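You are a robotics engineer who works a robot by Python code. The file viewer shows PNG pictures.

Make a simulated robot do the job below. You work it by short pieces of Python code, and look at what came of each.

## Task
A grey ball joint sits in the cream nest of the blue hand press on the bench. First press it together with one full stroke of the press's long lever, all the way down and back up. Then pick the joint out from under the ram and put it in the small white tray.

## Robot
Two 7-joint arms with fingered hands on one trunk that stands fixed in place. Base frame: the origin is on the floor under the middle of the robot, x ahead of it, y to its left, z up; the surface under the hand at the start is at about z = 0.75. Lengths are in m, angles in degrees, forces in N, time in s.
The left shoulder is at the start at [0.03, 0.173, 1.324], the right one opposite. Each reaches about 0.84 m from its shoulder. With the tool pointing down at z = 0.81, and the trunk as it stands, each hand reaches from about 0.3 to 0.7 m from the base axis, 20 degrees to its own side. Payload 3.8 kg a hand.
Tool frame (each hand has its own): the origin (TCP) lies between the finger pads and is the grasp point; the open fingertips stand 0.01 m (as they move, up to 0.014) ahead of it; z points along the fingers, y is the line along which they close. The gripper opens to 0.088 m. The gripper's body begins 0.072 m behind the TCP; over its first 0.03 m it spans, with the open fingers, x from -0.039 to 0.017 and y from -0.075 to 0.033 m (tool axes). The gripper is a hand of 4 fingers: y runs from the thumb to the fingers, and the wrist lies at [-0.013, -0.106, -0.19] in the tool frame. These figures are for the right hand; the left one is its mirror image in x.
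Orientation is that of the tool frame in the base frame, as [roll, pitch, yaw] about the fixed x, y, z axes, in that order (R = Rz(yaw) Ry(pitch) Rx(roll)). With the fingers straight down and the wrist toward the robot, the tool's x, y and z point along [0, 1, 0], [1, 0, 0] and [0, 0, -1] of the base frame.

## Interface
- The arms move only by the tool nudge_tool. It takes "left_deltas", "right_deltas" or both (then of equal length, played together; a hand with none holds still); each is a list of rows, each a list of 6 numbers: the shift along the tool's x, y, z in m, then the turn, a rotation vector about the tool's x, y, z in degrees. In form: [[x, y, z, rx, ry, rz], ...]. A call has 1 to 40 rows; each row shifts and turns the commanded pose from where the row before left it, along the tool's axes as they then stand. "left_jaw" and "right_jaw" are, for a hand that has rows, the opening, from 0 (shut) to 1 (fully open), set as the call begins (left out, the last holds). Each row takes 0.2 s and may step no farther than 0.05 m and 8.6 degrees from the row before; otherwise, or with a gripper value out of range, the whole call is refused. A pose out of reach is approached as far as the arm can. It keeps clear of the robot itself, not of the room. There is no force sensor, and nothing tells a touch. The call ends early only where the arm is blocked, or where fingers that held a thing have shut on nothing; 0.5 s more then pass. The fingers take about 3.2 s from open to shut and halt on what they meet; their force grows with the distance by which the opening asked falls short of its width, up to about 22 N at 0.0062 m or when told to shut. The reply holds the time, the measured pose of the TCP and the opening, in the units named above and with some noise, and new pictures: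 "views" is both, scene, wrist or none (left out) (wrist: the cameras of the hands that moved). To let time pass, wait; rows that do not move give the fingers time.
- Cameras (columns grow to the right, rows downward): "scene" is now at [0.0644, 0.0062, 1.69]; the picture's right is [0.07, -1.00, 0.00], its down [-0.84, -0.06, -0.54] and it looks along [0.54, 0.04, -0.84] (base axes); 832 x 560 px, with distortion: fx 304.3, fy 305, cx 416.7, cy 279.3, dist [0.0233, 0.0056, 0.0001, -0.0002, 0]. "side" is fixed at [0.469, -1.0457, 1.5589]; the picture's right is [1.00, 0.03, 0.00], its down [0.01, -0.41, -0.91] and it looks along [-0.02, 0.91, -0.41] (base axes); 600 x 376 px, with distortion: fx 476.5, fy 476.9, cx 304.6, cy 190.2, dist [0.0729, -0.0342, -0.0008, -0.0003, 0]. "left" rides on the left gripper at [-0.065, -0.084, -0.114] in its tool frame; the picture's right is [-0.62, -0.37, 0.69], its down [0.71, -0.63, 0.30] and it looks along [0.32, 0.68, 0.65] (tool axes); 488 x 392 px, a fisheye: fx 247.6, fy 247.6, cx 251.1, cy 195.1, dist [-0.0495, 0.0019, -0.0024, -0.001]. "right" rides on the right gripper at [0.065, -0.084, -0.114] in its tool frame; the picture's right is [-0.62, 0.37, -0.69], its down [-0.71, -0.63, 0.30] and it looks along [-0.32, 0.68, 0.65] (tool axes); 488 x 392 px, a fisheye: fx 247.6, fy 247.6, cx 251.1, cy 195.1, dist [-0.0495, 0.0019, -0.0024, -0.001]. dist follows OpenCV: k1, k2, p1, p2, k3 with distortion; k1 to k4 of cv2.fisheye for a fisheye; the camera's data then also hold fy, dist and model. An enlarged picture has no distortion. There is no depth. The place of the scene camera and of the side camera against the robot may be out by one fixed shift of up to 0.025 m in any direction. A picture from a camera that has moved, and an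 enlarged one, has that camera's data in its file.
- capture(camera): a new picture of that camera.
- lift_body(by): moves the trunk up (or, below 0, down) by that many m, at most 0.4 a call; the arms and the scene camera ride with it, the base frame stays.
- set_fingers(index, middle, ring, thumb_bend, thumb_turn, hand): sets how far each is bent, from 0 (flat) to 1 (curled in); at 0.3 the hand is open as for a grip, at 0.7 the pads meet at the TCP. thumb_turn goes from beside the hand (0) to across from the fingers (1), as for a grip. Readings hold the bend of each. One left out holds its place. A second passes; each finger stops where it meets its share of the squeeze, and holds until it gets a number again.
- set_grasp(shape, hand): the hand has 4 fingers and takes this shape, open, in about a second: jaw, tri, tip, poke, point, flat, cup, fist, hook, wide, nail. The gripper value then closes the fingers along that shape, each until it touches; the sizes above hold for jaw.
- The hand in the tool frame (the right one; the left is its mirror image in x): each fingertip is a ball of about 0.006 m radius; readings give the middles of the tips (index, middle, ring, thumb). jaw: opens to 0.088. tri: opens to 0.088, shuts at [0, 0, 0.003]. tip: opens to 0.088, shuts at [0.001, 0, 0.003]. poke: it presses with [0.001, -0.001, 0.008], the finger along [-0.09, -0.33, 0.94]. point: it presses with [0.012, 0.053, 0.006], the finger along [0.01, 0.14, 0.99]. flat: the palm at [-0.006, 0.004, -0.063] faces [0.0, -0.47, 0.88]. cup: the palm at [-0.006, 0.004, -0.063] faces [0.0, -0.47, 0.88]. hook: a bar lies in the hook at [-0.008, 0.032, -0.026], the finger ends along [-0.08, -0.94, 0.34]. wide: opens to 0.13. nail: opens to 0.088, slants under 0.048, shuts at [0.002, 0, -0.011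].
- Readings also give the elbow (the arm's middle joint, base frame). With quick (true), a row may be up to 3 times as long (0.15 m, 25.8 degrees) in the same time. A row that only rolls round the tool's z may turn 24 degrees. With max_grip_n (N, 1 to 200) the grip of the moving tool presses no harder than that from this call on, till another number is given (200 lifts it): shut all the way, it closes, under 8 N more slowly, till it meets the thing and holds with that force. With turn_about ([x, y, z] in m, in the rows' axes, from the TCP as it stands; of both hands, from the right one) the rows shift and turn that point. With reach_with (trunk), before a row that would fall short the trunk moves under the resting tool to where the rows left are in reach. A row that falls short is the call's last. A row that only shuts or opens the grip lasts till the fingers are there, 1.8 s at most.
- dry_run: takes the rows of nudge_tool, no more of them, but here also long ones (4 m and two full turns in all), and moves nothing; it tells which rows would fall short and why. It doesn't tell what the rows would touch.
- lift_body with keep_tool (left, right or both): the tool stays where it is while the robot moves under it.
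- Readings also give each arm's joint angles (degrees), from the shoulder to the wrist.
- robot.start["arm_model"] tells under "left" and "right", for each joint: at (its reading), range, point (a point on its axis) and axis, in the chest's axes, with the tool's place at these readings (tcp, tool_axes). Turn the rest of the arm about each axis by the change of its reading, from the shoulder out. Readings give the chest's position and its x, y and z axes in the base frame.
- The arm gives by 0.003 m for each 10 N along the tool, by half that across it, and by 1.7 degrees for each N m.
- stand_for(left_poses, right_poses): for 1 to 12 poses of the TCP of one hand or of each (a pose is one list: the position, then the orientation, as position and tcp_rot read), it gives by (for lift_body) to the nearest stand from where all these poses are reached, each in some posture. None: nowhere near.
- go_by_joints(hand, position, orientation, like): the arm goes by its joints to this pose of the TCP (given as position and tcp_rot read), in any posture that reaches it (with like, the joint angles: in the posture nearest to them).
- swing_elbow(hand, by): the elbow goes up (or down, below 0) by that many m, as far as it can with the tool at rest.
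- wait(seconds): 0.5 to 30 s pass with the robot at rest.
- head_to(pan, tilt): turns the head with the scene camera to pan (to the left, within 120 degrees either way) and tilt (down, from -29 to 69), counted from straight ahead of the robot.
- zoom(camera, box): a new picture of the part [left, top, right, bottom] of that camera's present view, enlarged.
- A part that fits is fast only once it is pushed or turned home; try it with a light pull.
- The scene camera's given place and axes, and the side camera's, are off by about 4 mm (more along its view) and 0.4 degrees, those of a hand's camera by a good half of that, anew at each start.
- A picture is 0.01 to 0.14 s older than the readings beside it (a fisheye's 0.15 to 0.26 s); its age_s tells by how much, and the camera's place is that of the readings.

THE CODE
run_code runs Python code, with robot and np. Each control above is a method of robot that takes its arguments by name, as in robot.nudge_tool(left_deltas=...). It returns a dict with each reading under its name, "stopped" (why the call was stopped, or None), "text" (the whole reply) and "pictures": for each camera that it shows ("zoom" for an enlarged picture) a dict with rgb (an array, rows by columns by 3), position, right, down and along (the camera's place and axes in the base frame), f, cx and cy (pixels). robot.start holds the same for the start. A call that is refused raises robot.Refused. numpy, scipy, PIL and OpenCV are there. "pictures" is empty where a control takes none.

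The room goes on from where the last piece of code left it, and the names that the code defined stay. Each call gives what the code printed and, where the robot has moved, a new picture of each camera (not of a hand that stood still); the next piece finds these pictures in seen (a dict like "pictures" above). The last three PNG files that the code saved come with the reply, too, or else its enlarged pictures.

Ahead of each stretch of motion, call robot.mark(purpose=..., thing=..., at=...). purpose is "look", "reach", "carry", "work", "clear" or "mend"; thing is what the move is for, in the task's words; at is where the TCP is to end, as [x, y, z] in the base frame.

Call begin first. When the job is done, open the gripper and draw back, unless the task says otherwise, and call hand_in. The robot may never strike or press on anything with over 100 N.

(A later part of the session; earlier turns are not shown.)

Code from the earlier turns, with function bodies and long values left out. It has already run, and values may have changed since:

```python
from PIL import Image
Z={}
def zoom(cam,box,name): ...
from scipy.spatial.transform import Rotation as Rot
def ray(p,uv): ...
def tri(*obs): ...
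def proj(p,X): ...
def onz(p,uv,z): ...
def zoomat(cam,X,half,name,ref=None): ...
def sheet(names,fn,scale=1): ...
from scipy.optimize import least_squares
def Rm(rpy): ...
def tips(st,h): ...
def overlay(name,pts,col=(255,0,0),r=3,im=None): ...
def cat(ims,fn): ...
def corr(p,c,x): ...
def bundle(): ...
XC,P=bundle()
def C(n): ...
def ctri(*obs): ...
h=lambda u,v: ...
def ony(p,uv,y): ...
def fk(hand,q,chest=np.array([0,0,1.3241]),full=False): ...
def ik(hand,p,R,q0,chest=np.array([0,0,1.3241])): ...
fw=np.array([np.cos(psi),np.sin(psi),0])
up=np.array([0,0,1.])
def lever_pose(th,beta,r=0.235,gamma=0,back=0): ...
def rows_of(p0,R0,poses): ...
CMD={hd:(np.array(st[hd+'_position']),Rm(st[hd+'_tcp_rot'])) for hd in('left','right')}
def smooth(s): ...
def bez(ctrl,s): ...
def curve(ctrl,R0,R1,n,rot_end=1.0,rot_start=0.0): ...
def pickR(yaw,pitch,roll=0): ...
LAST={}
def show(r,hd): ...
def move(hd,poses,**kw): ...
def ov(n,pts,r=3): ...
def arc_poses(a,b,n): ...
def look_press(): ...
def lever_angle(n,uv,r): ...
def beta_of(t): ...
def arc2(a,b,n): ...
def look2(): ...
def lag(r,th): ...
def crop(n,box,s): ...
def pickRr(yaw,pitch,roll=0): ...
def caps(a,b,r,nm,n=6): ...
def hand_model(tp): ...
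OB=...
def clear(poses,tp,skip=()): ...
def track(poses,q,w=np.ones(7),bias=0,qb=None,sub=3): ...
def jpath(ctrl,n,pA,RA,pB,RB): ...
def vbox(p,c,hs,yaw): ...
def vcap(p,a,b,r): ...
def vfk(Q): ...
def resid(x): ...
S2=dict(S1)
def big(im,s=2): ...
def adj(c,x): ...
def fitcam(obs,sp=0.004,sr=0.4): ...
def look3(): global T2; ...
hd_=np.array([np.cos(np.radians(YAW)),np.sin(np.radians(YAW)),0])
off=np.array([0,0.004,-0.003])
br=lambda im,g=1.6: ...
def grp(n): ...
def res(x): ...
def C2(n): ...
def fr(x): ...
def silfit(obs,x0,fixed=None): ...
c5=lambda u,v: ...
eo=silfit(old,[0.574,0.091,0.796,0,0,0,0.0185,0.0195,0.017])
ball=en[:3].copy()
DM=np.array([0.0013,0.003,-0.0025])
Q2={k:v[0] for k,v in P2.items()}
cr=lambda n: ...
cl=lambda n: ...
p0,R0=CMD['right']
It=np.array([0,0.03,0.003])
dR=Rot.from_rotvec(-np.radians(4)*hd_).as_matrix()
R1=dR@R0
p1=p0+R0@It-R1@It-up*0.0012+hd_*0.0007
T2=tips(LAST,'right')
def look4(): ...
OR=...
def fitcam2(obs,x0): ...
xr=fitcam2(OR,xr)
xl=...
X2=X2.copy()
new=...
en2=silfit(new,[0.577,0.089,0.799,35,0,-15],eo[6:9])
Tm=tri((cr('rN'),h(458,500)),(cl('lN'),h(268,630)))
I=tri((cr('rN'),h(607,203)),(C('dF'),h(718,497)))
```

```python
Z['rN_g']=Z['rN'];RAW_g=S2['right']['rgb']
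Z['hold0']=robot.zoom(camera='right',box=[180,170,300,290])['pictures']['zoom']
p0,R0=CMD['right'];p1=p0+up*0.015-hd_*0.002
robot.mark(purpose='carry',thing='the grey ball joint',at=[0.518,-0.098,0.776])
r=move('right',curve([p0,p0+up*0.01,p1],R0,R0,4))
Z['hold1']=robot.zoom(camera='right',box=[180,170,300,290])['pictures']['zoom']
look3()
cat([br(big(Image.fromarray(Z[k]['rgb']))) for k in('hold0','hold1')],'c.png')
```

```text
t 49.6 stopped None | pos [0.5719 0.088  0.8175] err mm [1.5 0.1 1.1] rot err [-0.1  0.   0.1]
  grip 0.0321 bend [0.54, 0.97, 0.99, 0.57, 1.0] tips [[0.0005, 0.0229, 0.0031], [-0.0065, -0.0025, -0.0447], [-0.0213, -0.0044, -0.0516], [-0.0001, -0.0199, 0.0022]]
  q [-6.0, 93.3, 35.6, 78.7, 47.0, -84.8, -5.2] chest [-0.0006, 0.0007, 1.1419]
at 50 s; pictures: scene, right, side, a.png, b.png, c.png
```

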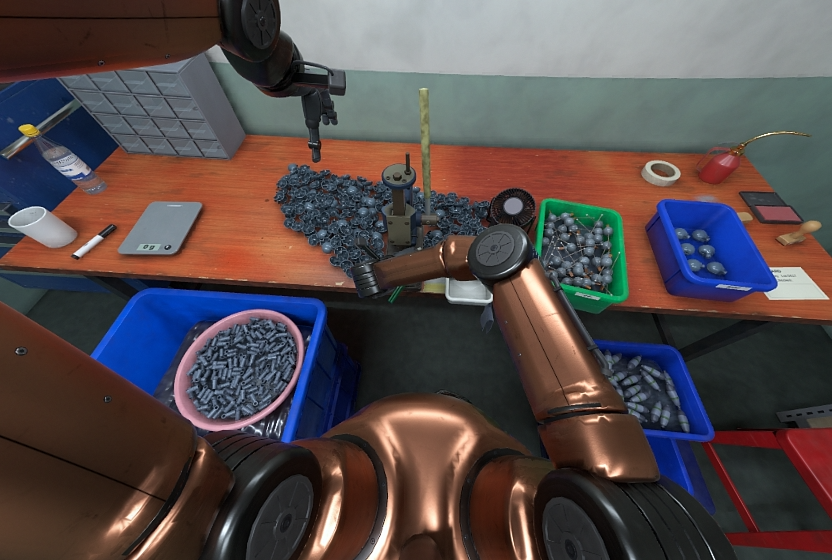

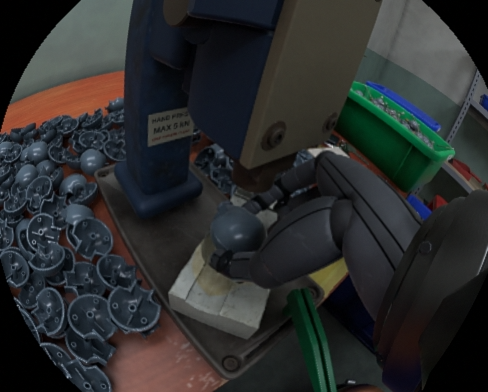

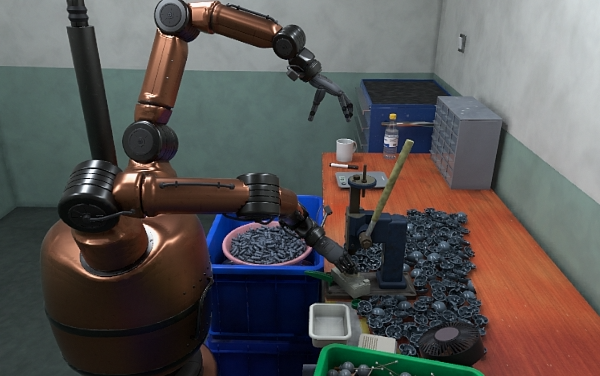

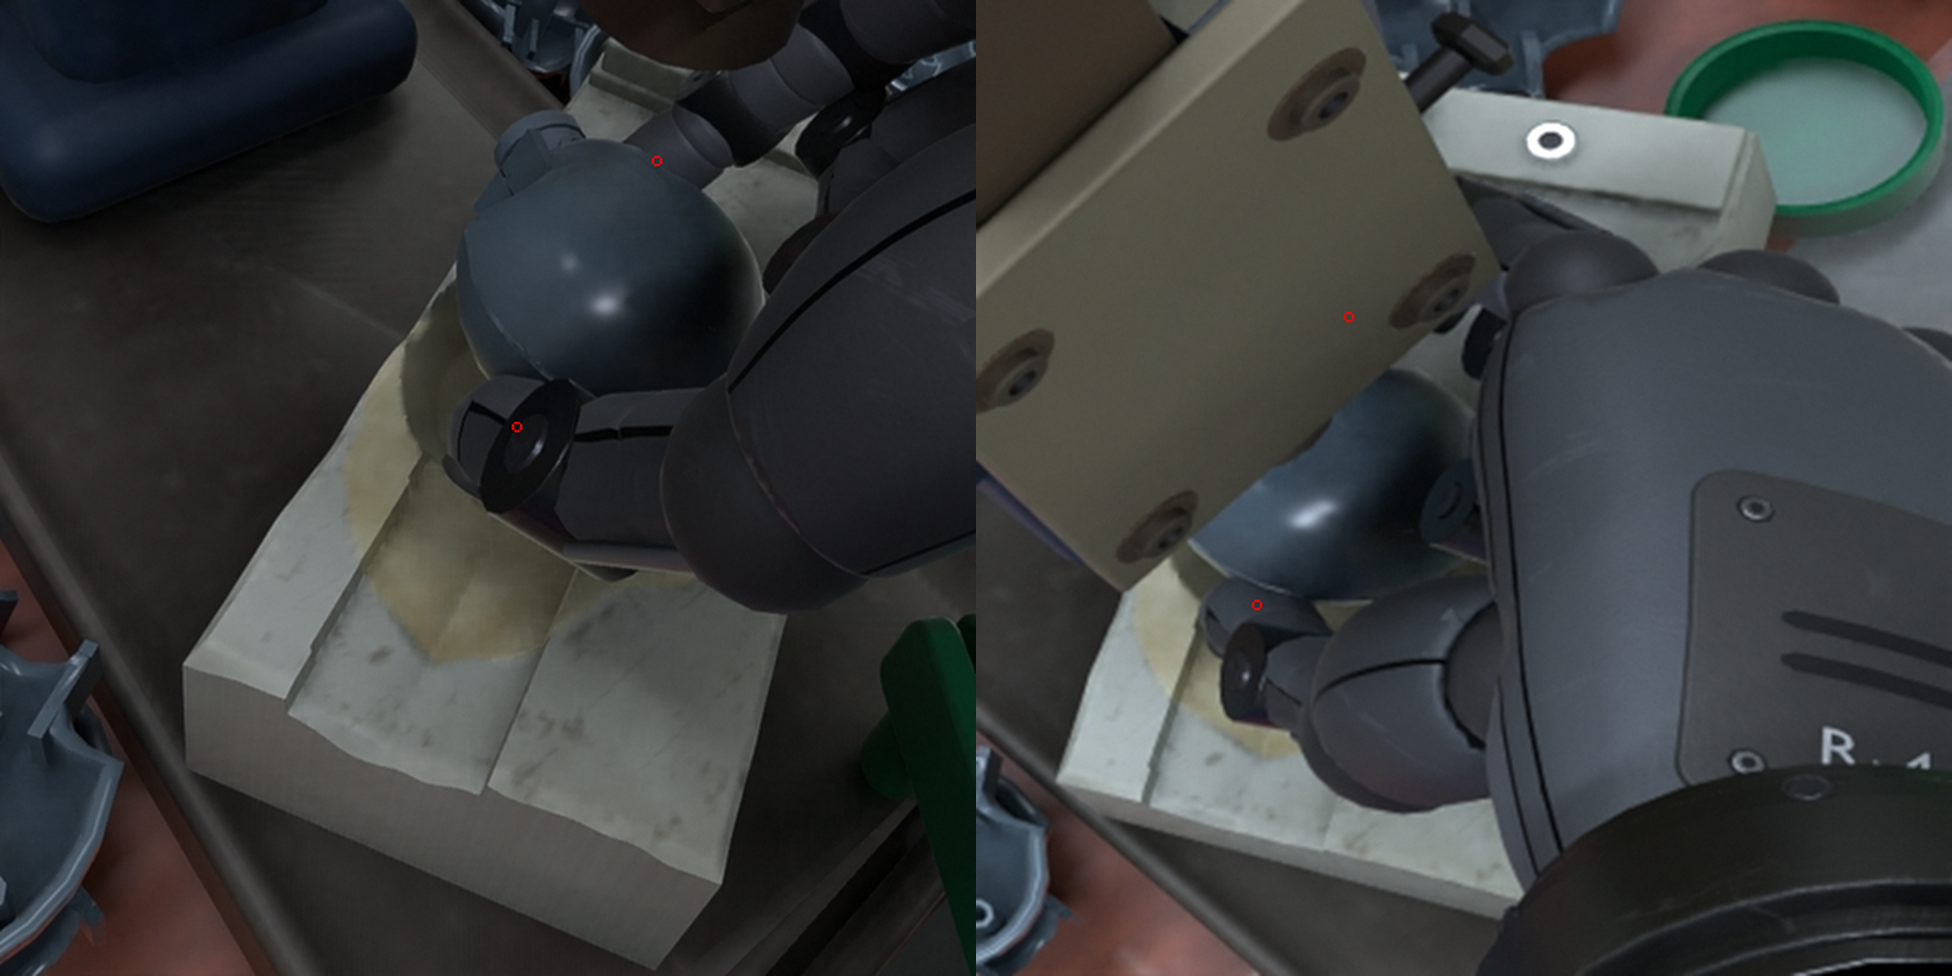

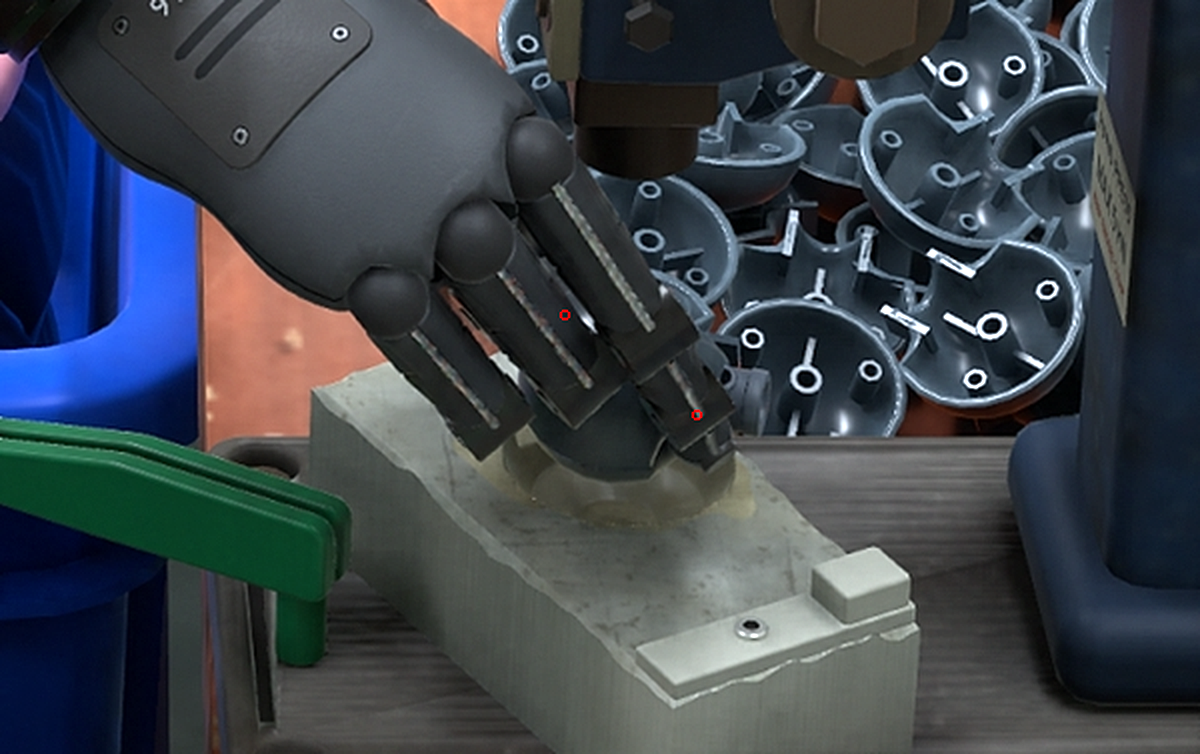

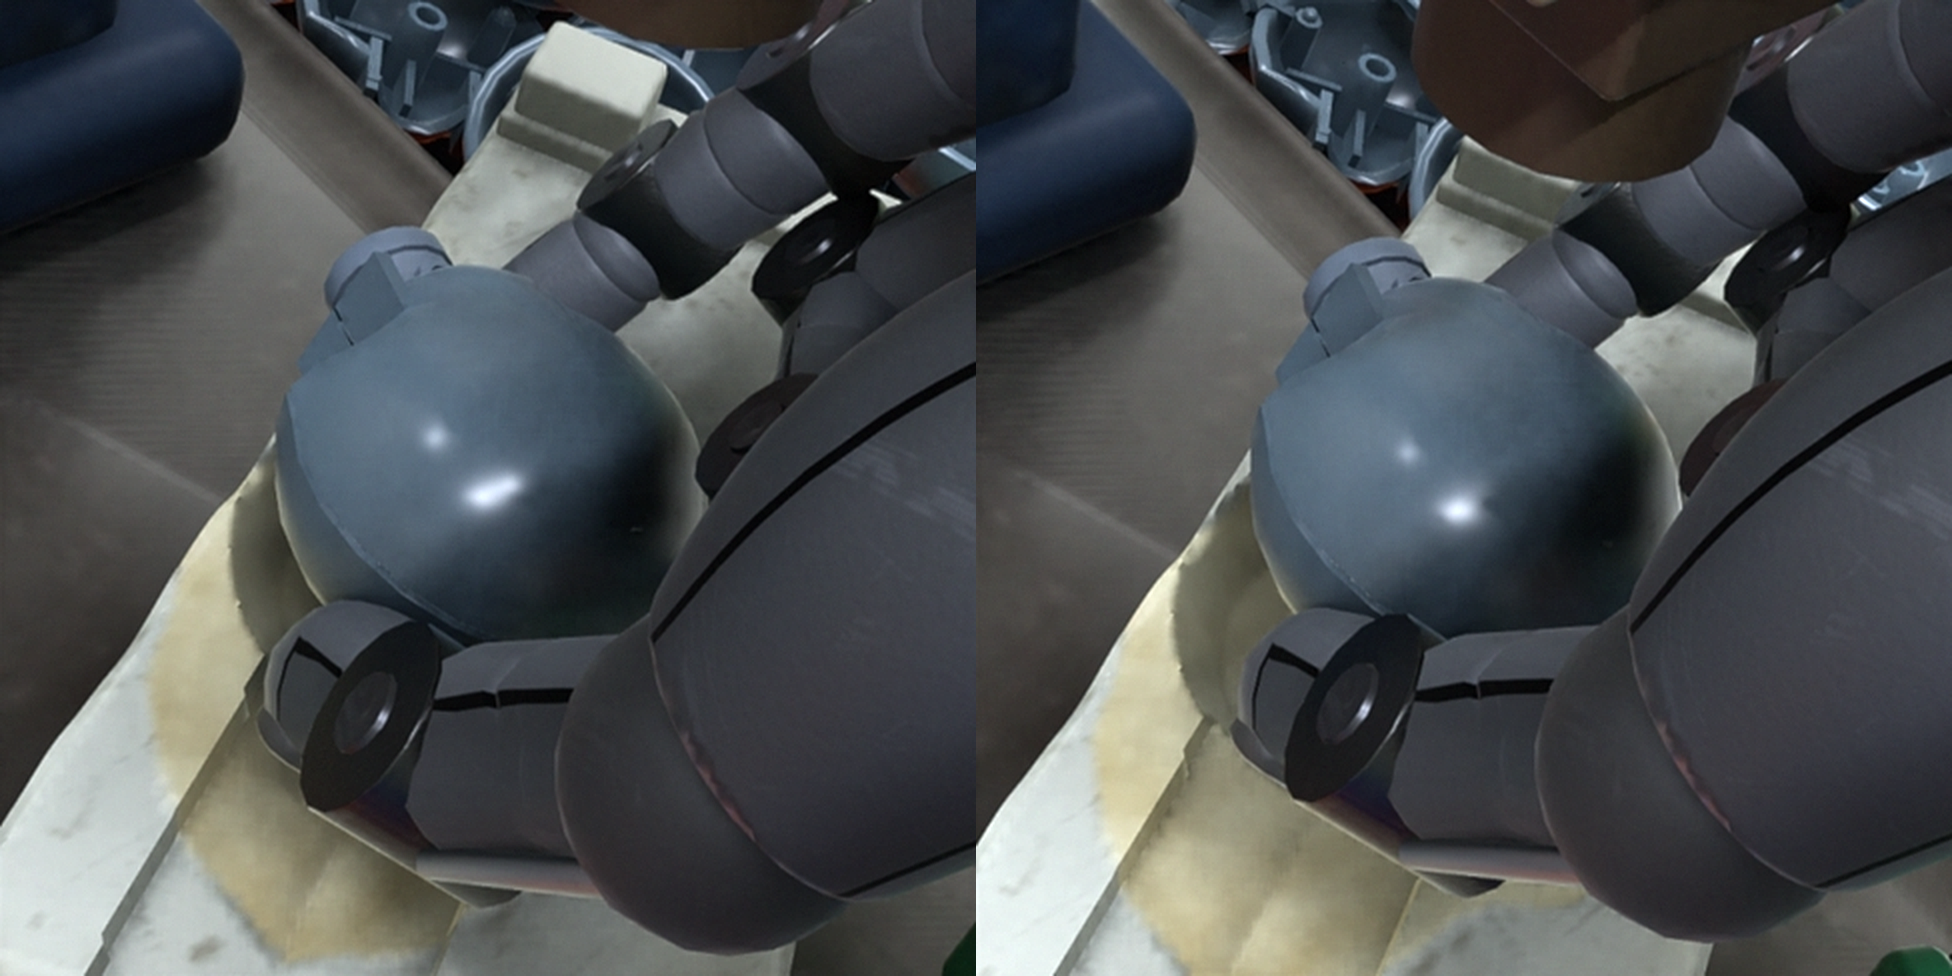

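```python
for nm,a_,b_ in(('left',(453,461),(570,464)),('right',(564,463),(572,711)),('far',(508,423),(712,580)),('near',(508,501),(427,580))):
    print(nm,ctri(('s1',a_),('dT',h(*b_))))
zoomat('side',[0.508,-0.105,0.785],40,'dT2',S2);zoomat('left',[0.508,-0.098,0.78],32,'lT2',S2);zoomat('scene',[0.508,-0.105,0.785],25,'sT2',S2)
sheet(['dT2'],'a.png',2);sheet(['lT2'],'b.png',2);sheet(['sT2'],'c.png')
```

```text
left (array([ 0.5093, -0.0379,  0.7815]), [0.0036, 0.0036])
right (array([ 0.5105, -0.16  ,  0.7835]), [0.0006, 0.0006])
far (array([ 0.5565, -0.0986,  0.7845]), [0.0007, 0.0007])
near (array([ 0.4633, -0.0986,  0.782 ]), [0.001, 0.001])
at 50 s; pictures: a.png, b.png, c.png
```

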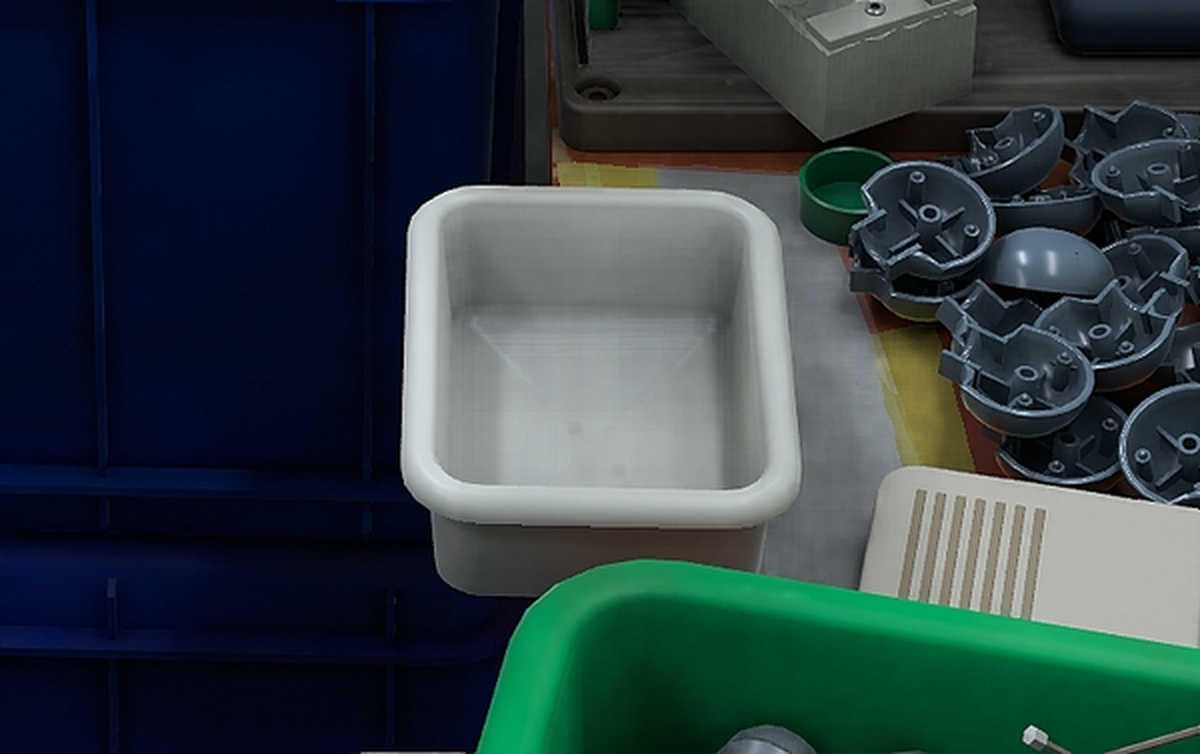

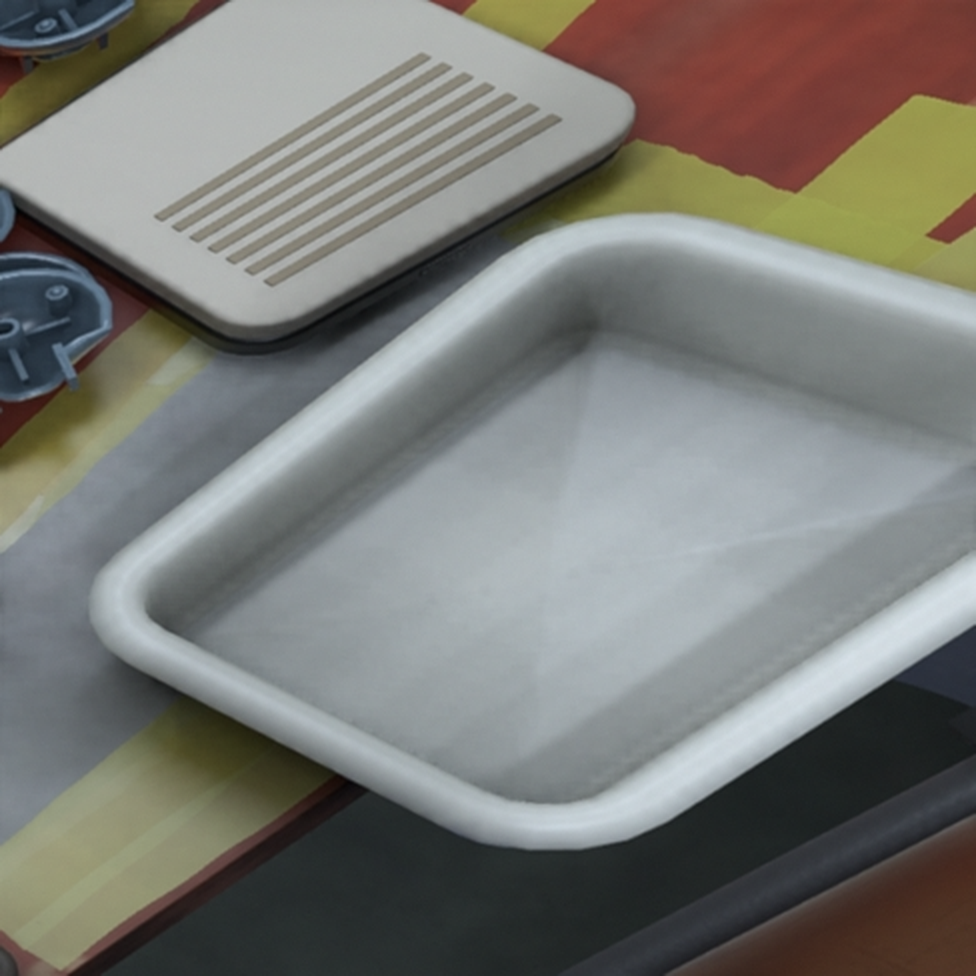

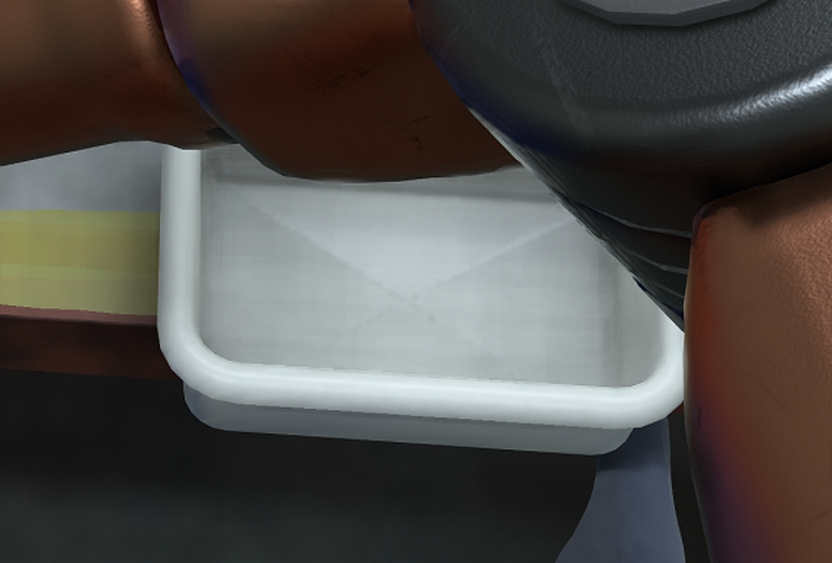

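```python
print('floor',tri((cl('lT2'),h(555,575)),(C('sT2'),(412,299))),tri((cl('lT2'),h(555,575)),(C('sT2'),(412,299)),(C('dT2'),h(595,460))))
print('floor corner FL',tri((cl('lT2'),h(533,755)),(C('dT2'),h(472,318))))
print('tape corner',tri((C('s2'),(480,391)),(C('dT2'),h(657,170))))
p0,R0=CMD['right']
BT=np.array([-0.002,0.0015,0.0015])
err=np.array(LAST['right_position'])-p0
print('ball now',(p0+err+DM+R0@BT).round(4))
Rt=pickRr(12,72)
rest=np.array([0.517,-0.099,0.748+0.0175])
pt=rest-DM-Rt@BT-np.array([0.001,0.0005,0]);over=pt+up*0.008
ctrl=[p0,p0+[-0.05,-0.02,0.03],np.array([0.52,-0.04,0.87]),over+up*0.11,over]
ps=curve(ctrl,R0,Rt,22,rot_end=0.85,rot_start=0.2)
for nm,a_,b_ in(('rimN',[0.463,-0.04,0.781],[0.464,-0.158,0.781]),('rimF',[0.556,-0.04,0.781],[0.557,-0.158,0.781]),('rimL',[0.465,-0.038,0.781],[0.555,-0.038,0.781]),('rimR',[0.465,-0.16,0.781],[0.555,-0.16,0.781])):
    OB[nm]=(lambda a_,b_:lambda p:vcap(p,a_,b_,0.006))(a_,b_)
tp=[[0.0005,0.03,0.003],[-0.010,0.018,-0.015],[-0.026,0.018,-0.02],[0,-0.03,0.003]]
print(clear([(p+DM,R) for p,R in ps+[(pt,Rt)]],tp,skip=('tray','bench')))
Q=track(ps,np.array(LAST['right_joint angles']))
for (p,R),q in zip(ps,Q):
    b=p+DM+R@BT;d={k:float(f(b))-0.019 for k,f in OB.items() if k not in('tray','bench')};k=min(d,key=d.get)
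    print(b.round(3),k,round(d[k],3),'head',clear([(p+DM,R)],tp).get('head',[None])[0],q.round(0))
print(robot.dry_run(right_deltas=rows_of(p0,R0,ps+[(pt,Rt)]))['text'])
```

```text
floor (array([ 0.51  , -0.1003,  0.7521]), [0.0009, 0.0009]) (array([ 0.511 , -0.1015,  0.7483]), [0.001, 0.0016, 0.0008])
floor corner FL (array([ 0.4807, -0.0608,  0.7607]), [0.0028, 0.0028])
tape corner (array([0.5314, 0.0241, 0.7463]), [0.0002, 0.0002])
ball now [0.5734 0.0891 0.8128]
{'head': (0.0035, 'palm', 0), 'nest': (0.0106, 'thumb', 0), 'ram': (0.011, 'index', 0), 'rimN': (0.0114, 'ring', 22), 'rimL': (0.0159, 'thumb', 22), 'rimF': (0.0186, 'index', 19), 'nestblock': (0.0194, 'index', 0), 'rimR': (0.02, 'index', 19), 'bolt': (0.022, 'palm', 0), 'green': (0.0237, 'ring', 1), 'hub': (0.0315, 'cam', 17), 'headtop': (0.0327, 'cam', 13)}
[0.571 0.088 0.812] nest 0.002 head 0.0035 [ -6.  93.  35.  79.  47. -85.  -5.]
[0.567 0.087 0.814] nest 0.004 head 0.0063 [ -5.  93.  35.  81.  47. -85.  -4.]
[0.562 0.084 0.818] nest 0.007 head 0.0107 [ -5.  92.  35.  83.  47. -86.  -3.]
[0.557 0.078 0.822] nest 0.012 head 0.0151 [ -4.  91.  35.  85.  47. -87.  -2.]
[0.55  0.071 0.827] ram 0.015 head 0.0225 [ -3.  89.  36.  89.  47. -88.  -1.]
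[0.544 0.06  0.832] ram 0.018 head 0.031 [ -2.  88.  36.  92.  47. -89.  -1.]
[0.538 0.047 0.838] ram 0.026 head 0.0391 [ -0.  86.  36.  95.  49. -90.  -0.]
[0.533 0.031 0.843] ram 0.039 head None [  2.  84.  37.  98.  50. -91.  -0.]
[0.529 0.014 0.848] head 0.049 head None [  4.  82.  37. 101.  52. -91.  -1.]
[ 0.525 -0.005  0.852] rimL 0.054 head None [  6.  80.  38. 103.  54. -91.  -1.]
[ 0.523 -0.023  0.855] rimL 0.05 head 0.0373 [  8.  78.  39. 104.  56. -91.  -2.]
[ 0.521 -0.04   0.855] rimL 0.049 head 0.0334 [ 10.  77.  39. 105.  58. -91.  -3.]
[ 0.519 -0.056  0.853] rimL 0.049 head 0.0329 [ 11.  76.  39. 105.  60. -90.  -4.]
[ 0.518 -0.069  0.849] rimL 0.049 head 0.0354 [ 13.  75.  39. 104.  61. -90.  -5.]
[ 0.517 -0.08   0.841] rimF 0.047 head 0.0393 [ 14.  76.  39. 104.  62. -90.  -6.]
[ 0.517 -0.088  0.831] rimF 0.039 head None [ 15.  77.  39. 102.  63. -89.  -7.]
[ 0.516 -0.093  0.819] rimF 0.03 head None [ 15.  78.  38. 101.  63. -88.  -7.]
[ 0.516 -0.097  0.806] rimF 0.023 head None [ 15.  79.  37.  99.  62. -88.  -7.]
[ 0.516 -0.099  0.794] rimF 0.017 head None [ 16.  80.  36.  98.  61. -87.  -7.]
[ 0.516 -0.099  0.783] rimF 0.016 head None [ 16.  82.  35.  97.  61. -86.  -7.]
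[ 0.516 -0.099  0.776] rimF 0.016 head None [ 16.  83.  35.  97.  60. -86.  -7.]
[ 0.516 -0.1    0.774] rimF 0.016 head None [ 16.  83.  35.  96.  60. -86.  -6.]
every row is in reach
right fingertips at the last pose, as now bent (base frame): [[0.522, -0.122, 0.768], [0.496, -0.101, 0.811], [0.481, -0.103, 0.813], [0.513, -0.08, 0.769]]
at 50 s; pictures: scene, side
```

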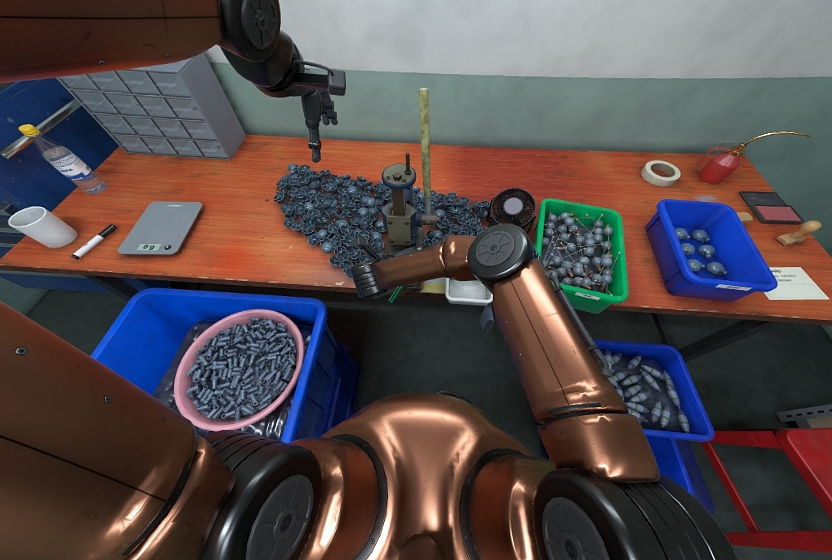

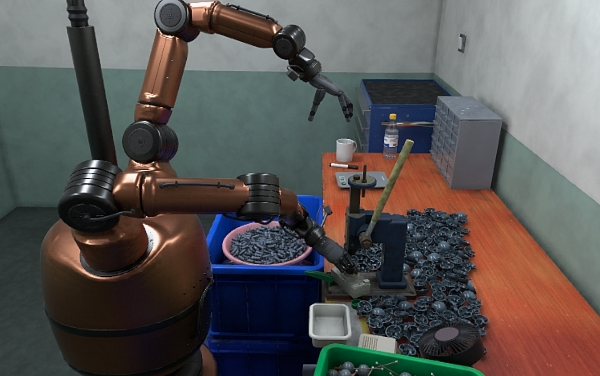

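```python
robot.mark(purpose='carry',thing='the grey ball joint',at=[float(v) for v in pt])
ctrl[-1]=pt+up*0.006
ps=curve(ctrl,R0,Rt,22,rot_end=0.85,rot_start=0.2)
r=move('right',ps)
S2['right']=robot.capture(camera='right')['pictures']['right'];T2=tips(LAST,'right');print(T2.round(4))
zoomat('right',rest,85,'rT3',S2);zoomat('side',[0.508,-0.105,0.795],40,'dT3',S2)
cat([br(big(Image.fromarray(Z['rT3']['rgb'])),1.3)],'a.png');sheet(['dT3'],'b.png',2)
```

```text
t 54.3 stopped None | pos [ 0.5161 -0.0993  0.7768] err mm [0.3 1.4 0.8] rot err [ 0.  -0.1 -0.1]
  grip 0.0313 bend [0.54, 0.97, 0.99, 0.58, 1.0] tips [[0.0005, 0.0229, 0.0031], [-0.0065, -0.0025, -0.0447], [-0.0213, -0.0044, -0.0516], [-0.0001, -0.0199, 0.0022]]
  q [15.7, 83.1, 35.0, 96.1, 59.8, -86.1, -6.8] chest [-0.0006, 0.0007, 1.142]
[[ 0.5223 -0.1214  0.774 ]
 [ 0.4961 -0.101   0.8173]
 [ 0.4799 -0.1026  0.8194]
 [ 0.5125 -0.0797  0.7747]]
at 54 s; pictures: scene, right, side, a.png, b.png
```

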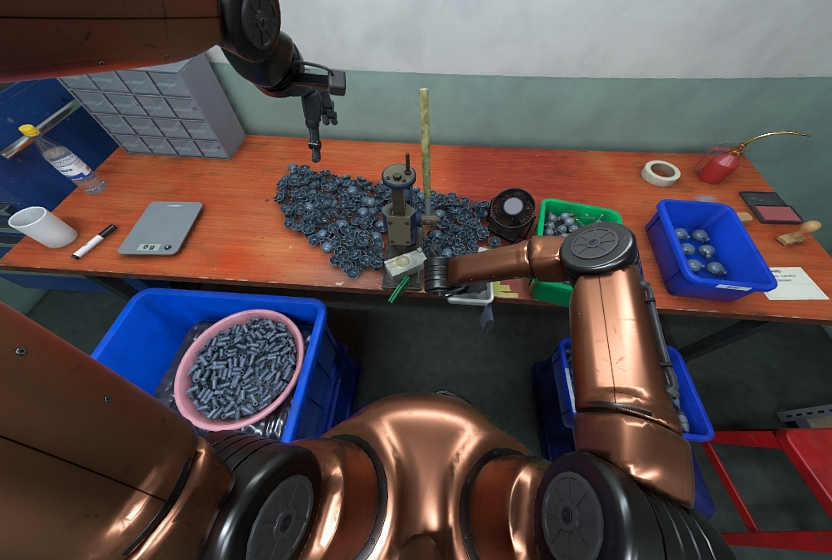

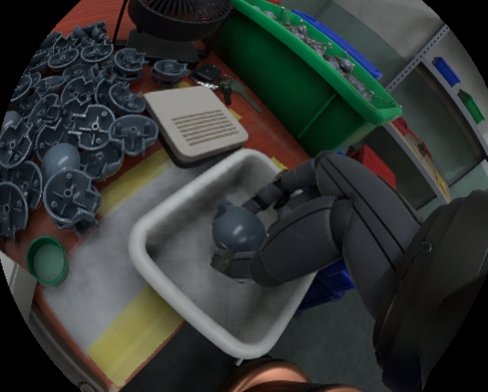

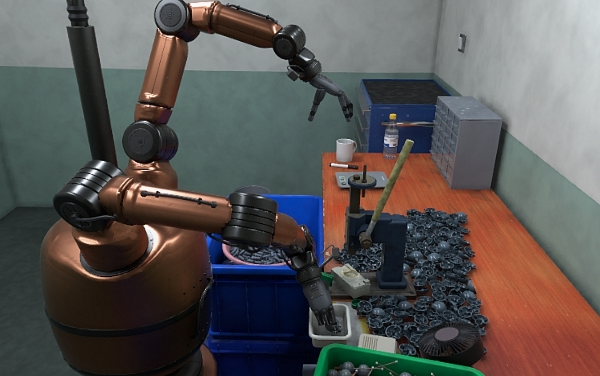

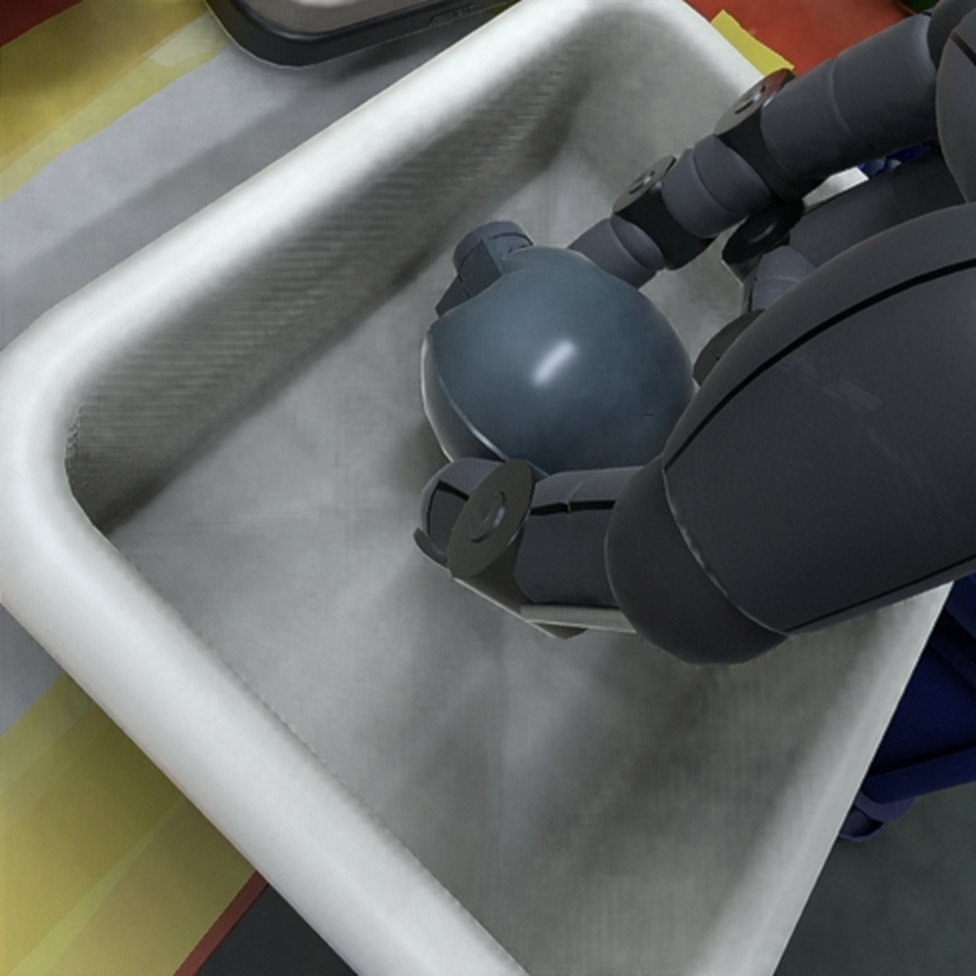

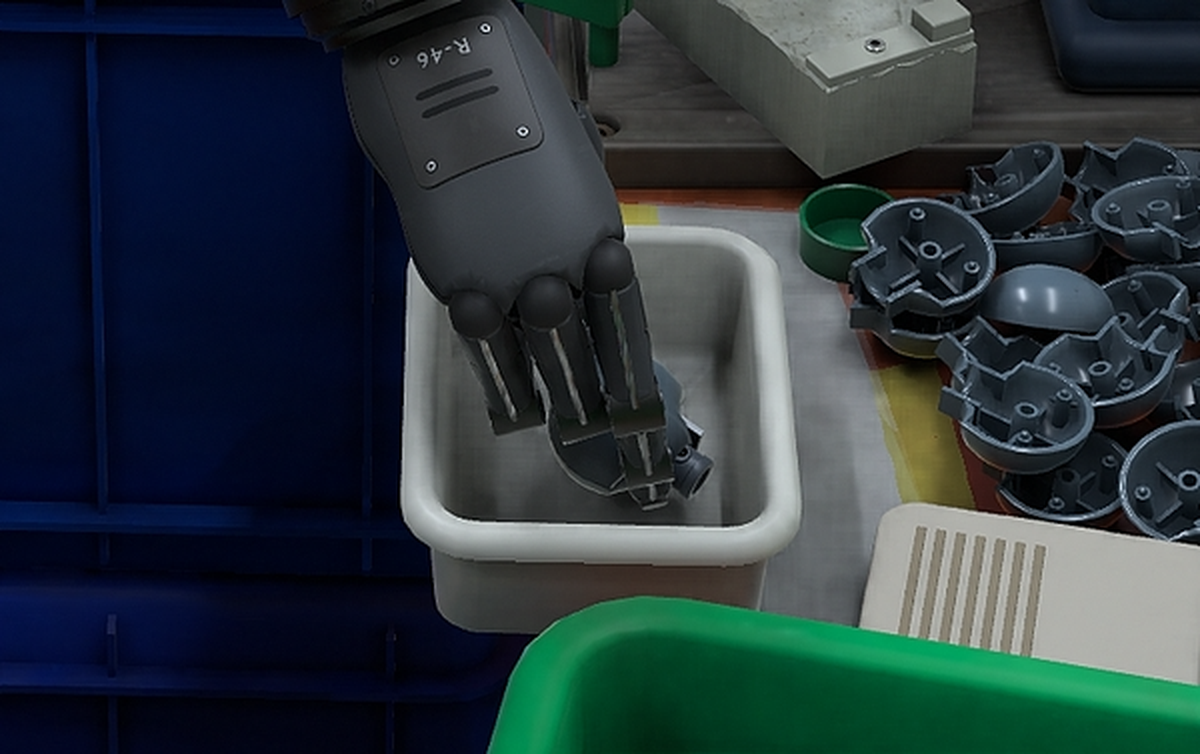

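```python
p0,R0=CMD['right'];p1=p0-up*0.0052
robot.mark(purpose='carry',thing='the grey ball joint',at=[float(v) for v in p1])
r=move('right',curve([p0,p1],R0,R0,2))
pe=np.array([0.44,-0.17,0.96])
robot.mark(purpose='clear',thing='the grey ball joint',at=[float(v) for v in pe])
r=move('right',[CMD['right']],right_jaw=0.58)
zoomat('right',rest,85,'rT3',S2);zoomat('side',[0.508,-0.105,0.795],40,'dT3',S2)
cat([br(big(Image.fromarray(Z['rT3']['rgb'])),1.3)],'a.png');sheet(['dT3'],'b.png',2)
```

```text
t 55.1 stopped None | pos [ 0.5168 -0.1007  0.7712] err mm [1.  0.  0.4] rot err [-0.  -0.1 -0.2]
  grip 0.0313 bend [0.54, 0.97, 0.99, 0.58, 1.0] tips [[0.0005, 0.0229, 0.0031], [-0.0065, -0.0025, -0.0447], [-0.0213, -0.0044, -0.0516], [-0.0001, -0.0199, 0.0022]]
  q [15.8, 83.6, 34.6, 95.6, 59.4, -85.7, -6.7] chest [-0.0006, 0.0007, 1.142]
t 56.2 stopped None | pos [ 0.5166 -0.1005  0.7711] err mm [0.8 0.2 0.3] rot err [ 0.  -0.1 -0.1]
  grip 0.0517 bend [0.46, 0.93, 0.95, 0.47, 1.0] tips [[0.0002, 0.0316, 0.0029], [-0.0069, -0.0033, -0.04], [-0.0211, -0.0063, -0.0472], [-0.0003, -0.0322, 0.0032]]
  q [15.8, 83.6, 34.6, 95.6, 59.4, -85.7, -6.7] chest [-0.0006, 0.0006, 1.142]
at 57 s; pictures: scene, right, side, a.png, b.png
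```

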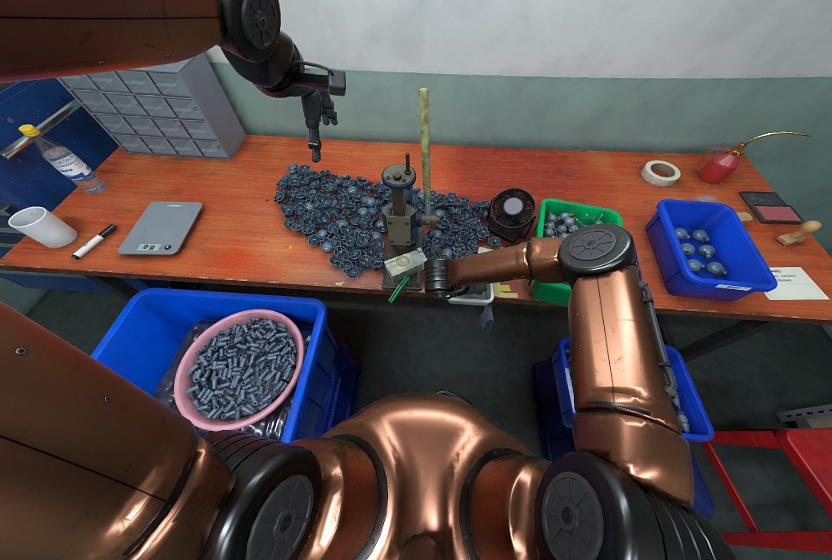

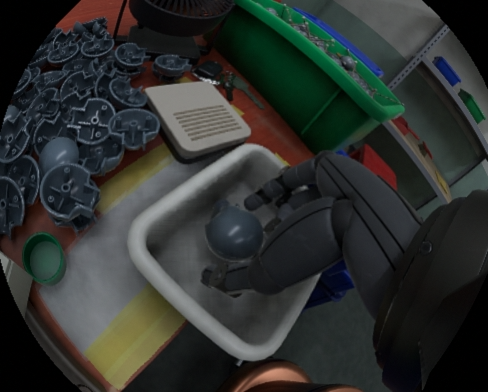

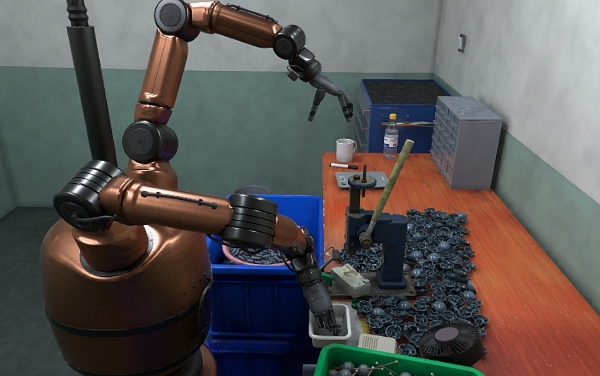

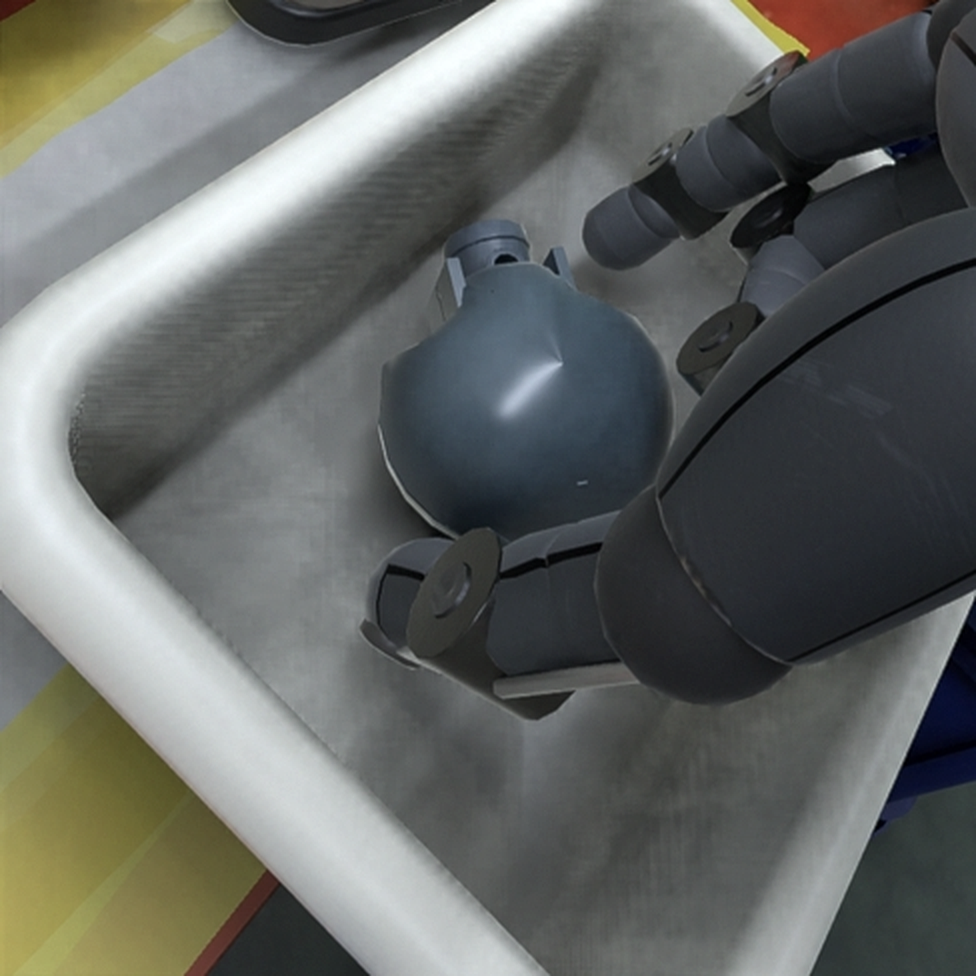

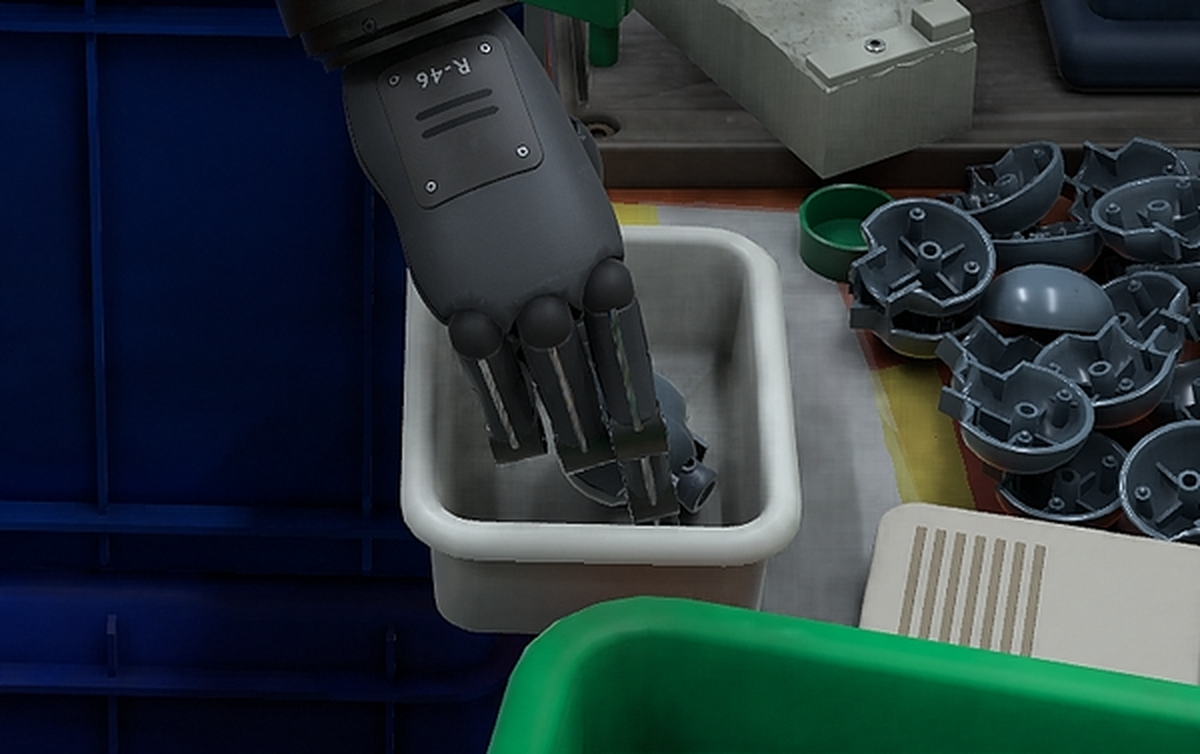

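```python
p0,R0=CMD['right']
ps=curve([p0,p0+up*0.12-fw*0.01,pe],R0,R0,12)
print(clear([(p+DM,R) for p,R in ps],[[0.0005,0.04,0.003],[-0.010,0.018,-0.015],[-0.026,0.018,-0.02],[0,-0.04,0.003]],skip=('tray','bench')))
d=robot.dry_run(right_deltas=rows_of(p0,R0,ps));print(d['text'][:100],track(ps,np.array(LAST['right_joint angles']))[-1].round(0))
if d['text'].startswith('every'):
    robot.mark(purpose='clear',thing='the small white tray',at=[float(v) for v in pe])
    r=move('right',ps,right_jaw=0.9)
    zoom('side',[290,130,450,350],'d9');zoomat('scene',[0.55,-0.01,0.80],50,'s9',S2);zoomat('side',[0.52,0.0,0.80],50,'dT9',S2)
    sheet(['d1','d9'],'a.png');sheet(['dT','dT9'],'b.png');sheet(['s9'],'c.png')
```

```text
{'rimL': (0.0074, 'thumb', 1), 'rimR': (0.0096, 'index', 1), 'rimN': (0.0131, 'ring', 0), 'rimF': (0.0184, 'index', 1), 'hub': (0.0361, 'cam', 1)}
every row is in reach
right fingertips at the last pose, as now bent (base frame): [[0.449, -0.2, 0. [ 28.  51.  51. 129.  76. -91.  -7.]
t 60.6 stopped None | pos [ 0.4413 -0.1683  0.9604] err mm [1.3 1.7 0.4] rot err [ 0.  -0.1 -0.1]
  grip 0.0793 bend [0.34, 0.93, 0.95, 0.33, 0.98] tips [[-0.0002, 0.0432, 0.0042], [-0.0069, -0.0033, -0.04], [-0.0211, -0.0063, -0.0472], [-0.0003, -0.0466, 0.0023]]
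  q [28.3, 51.1, 51.7, 128.6, 76.1, -91.3, -7.9] chest [0.0003, 0.0004, 1.1421]
d9 (377, 600, 3) {'position': array([ 0.469 , -1.0457,  1.5589]), 'right': array([0.9997, 0.0251, 0.    ]), 'down': array([ 0.0102, -0.4051, -0.9142]), 'along': array([-0.0229,  0.9139, -0.4052]), 'f': 820.8, 'cx': 188.1, 'cy': 103.4, 'age_s': 0.112}
at 61 s; pictures: scene, right, side, a.png, b.png, c.png
```

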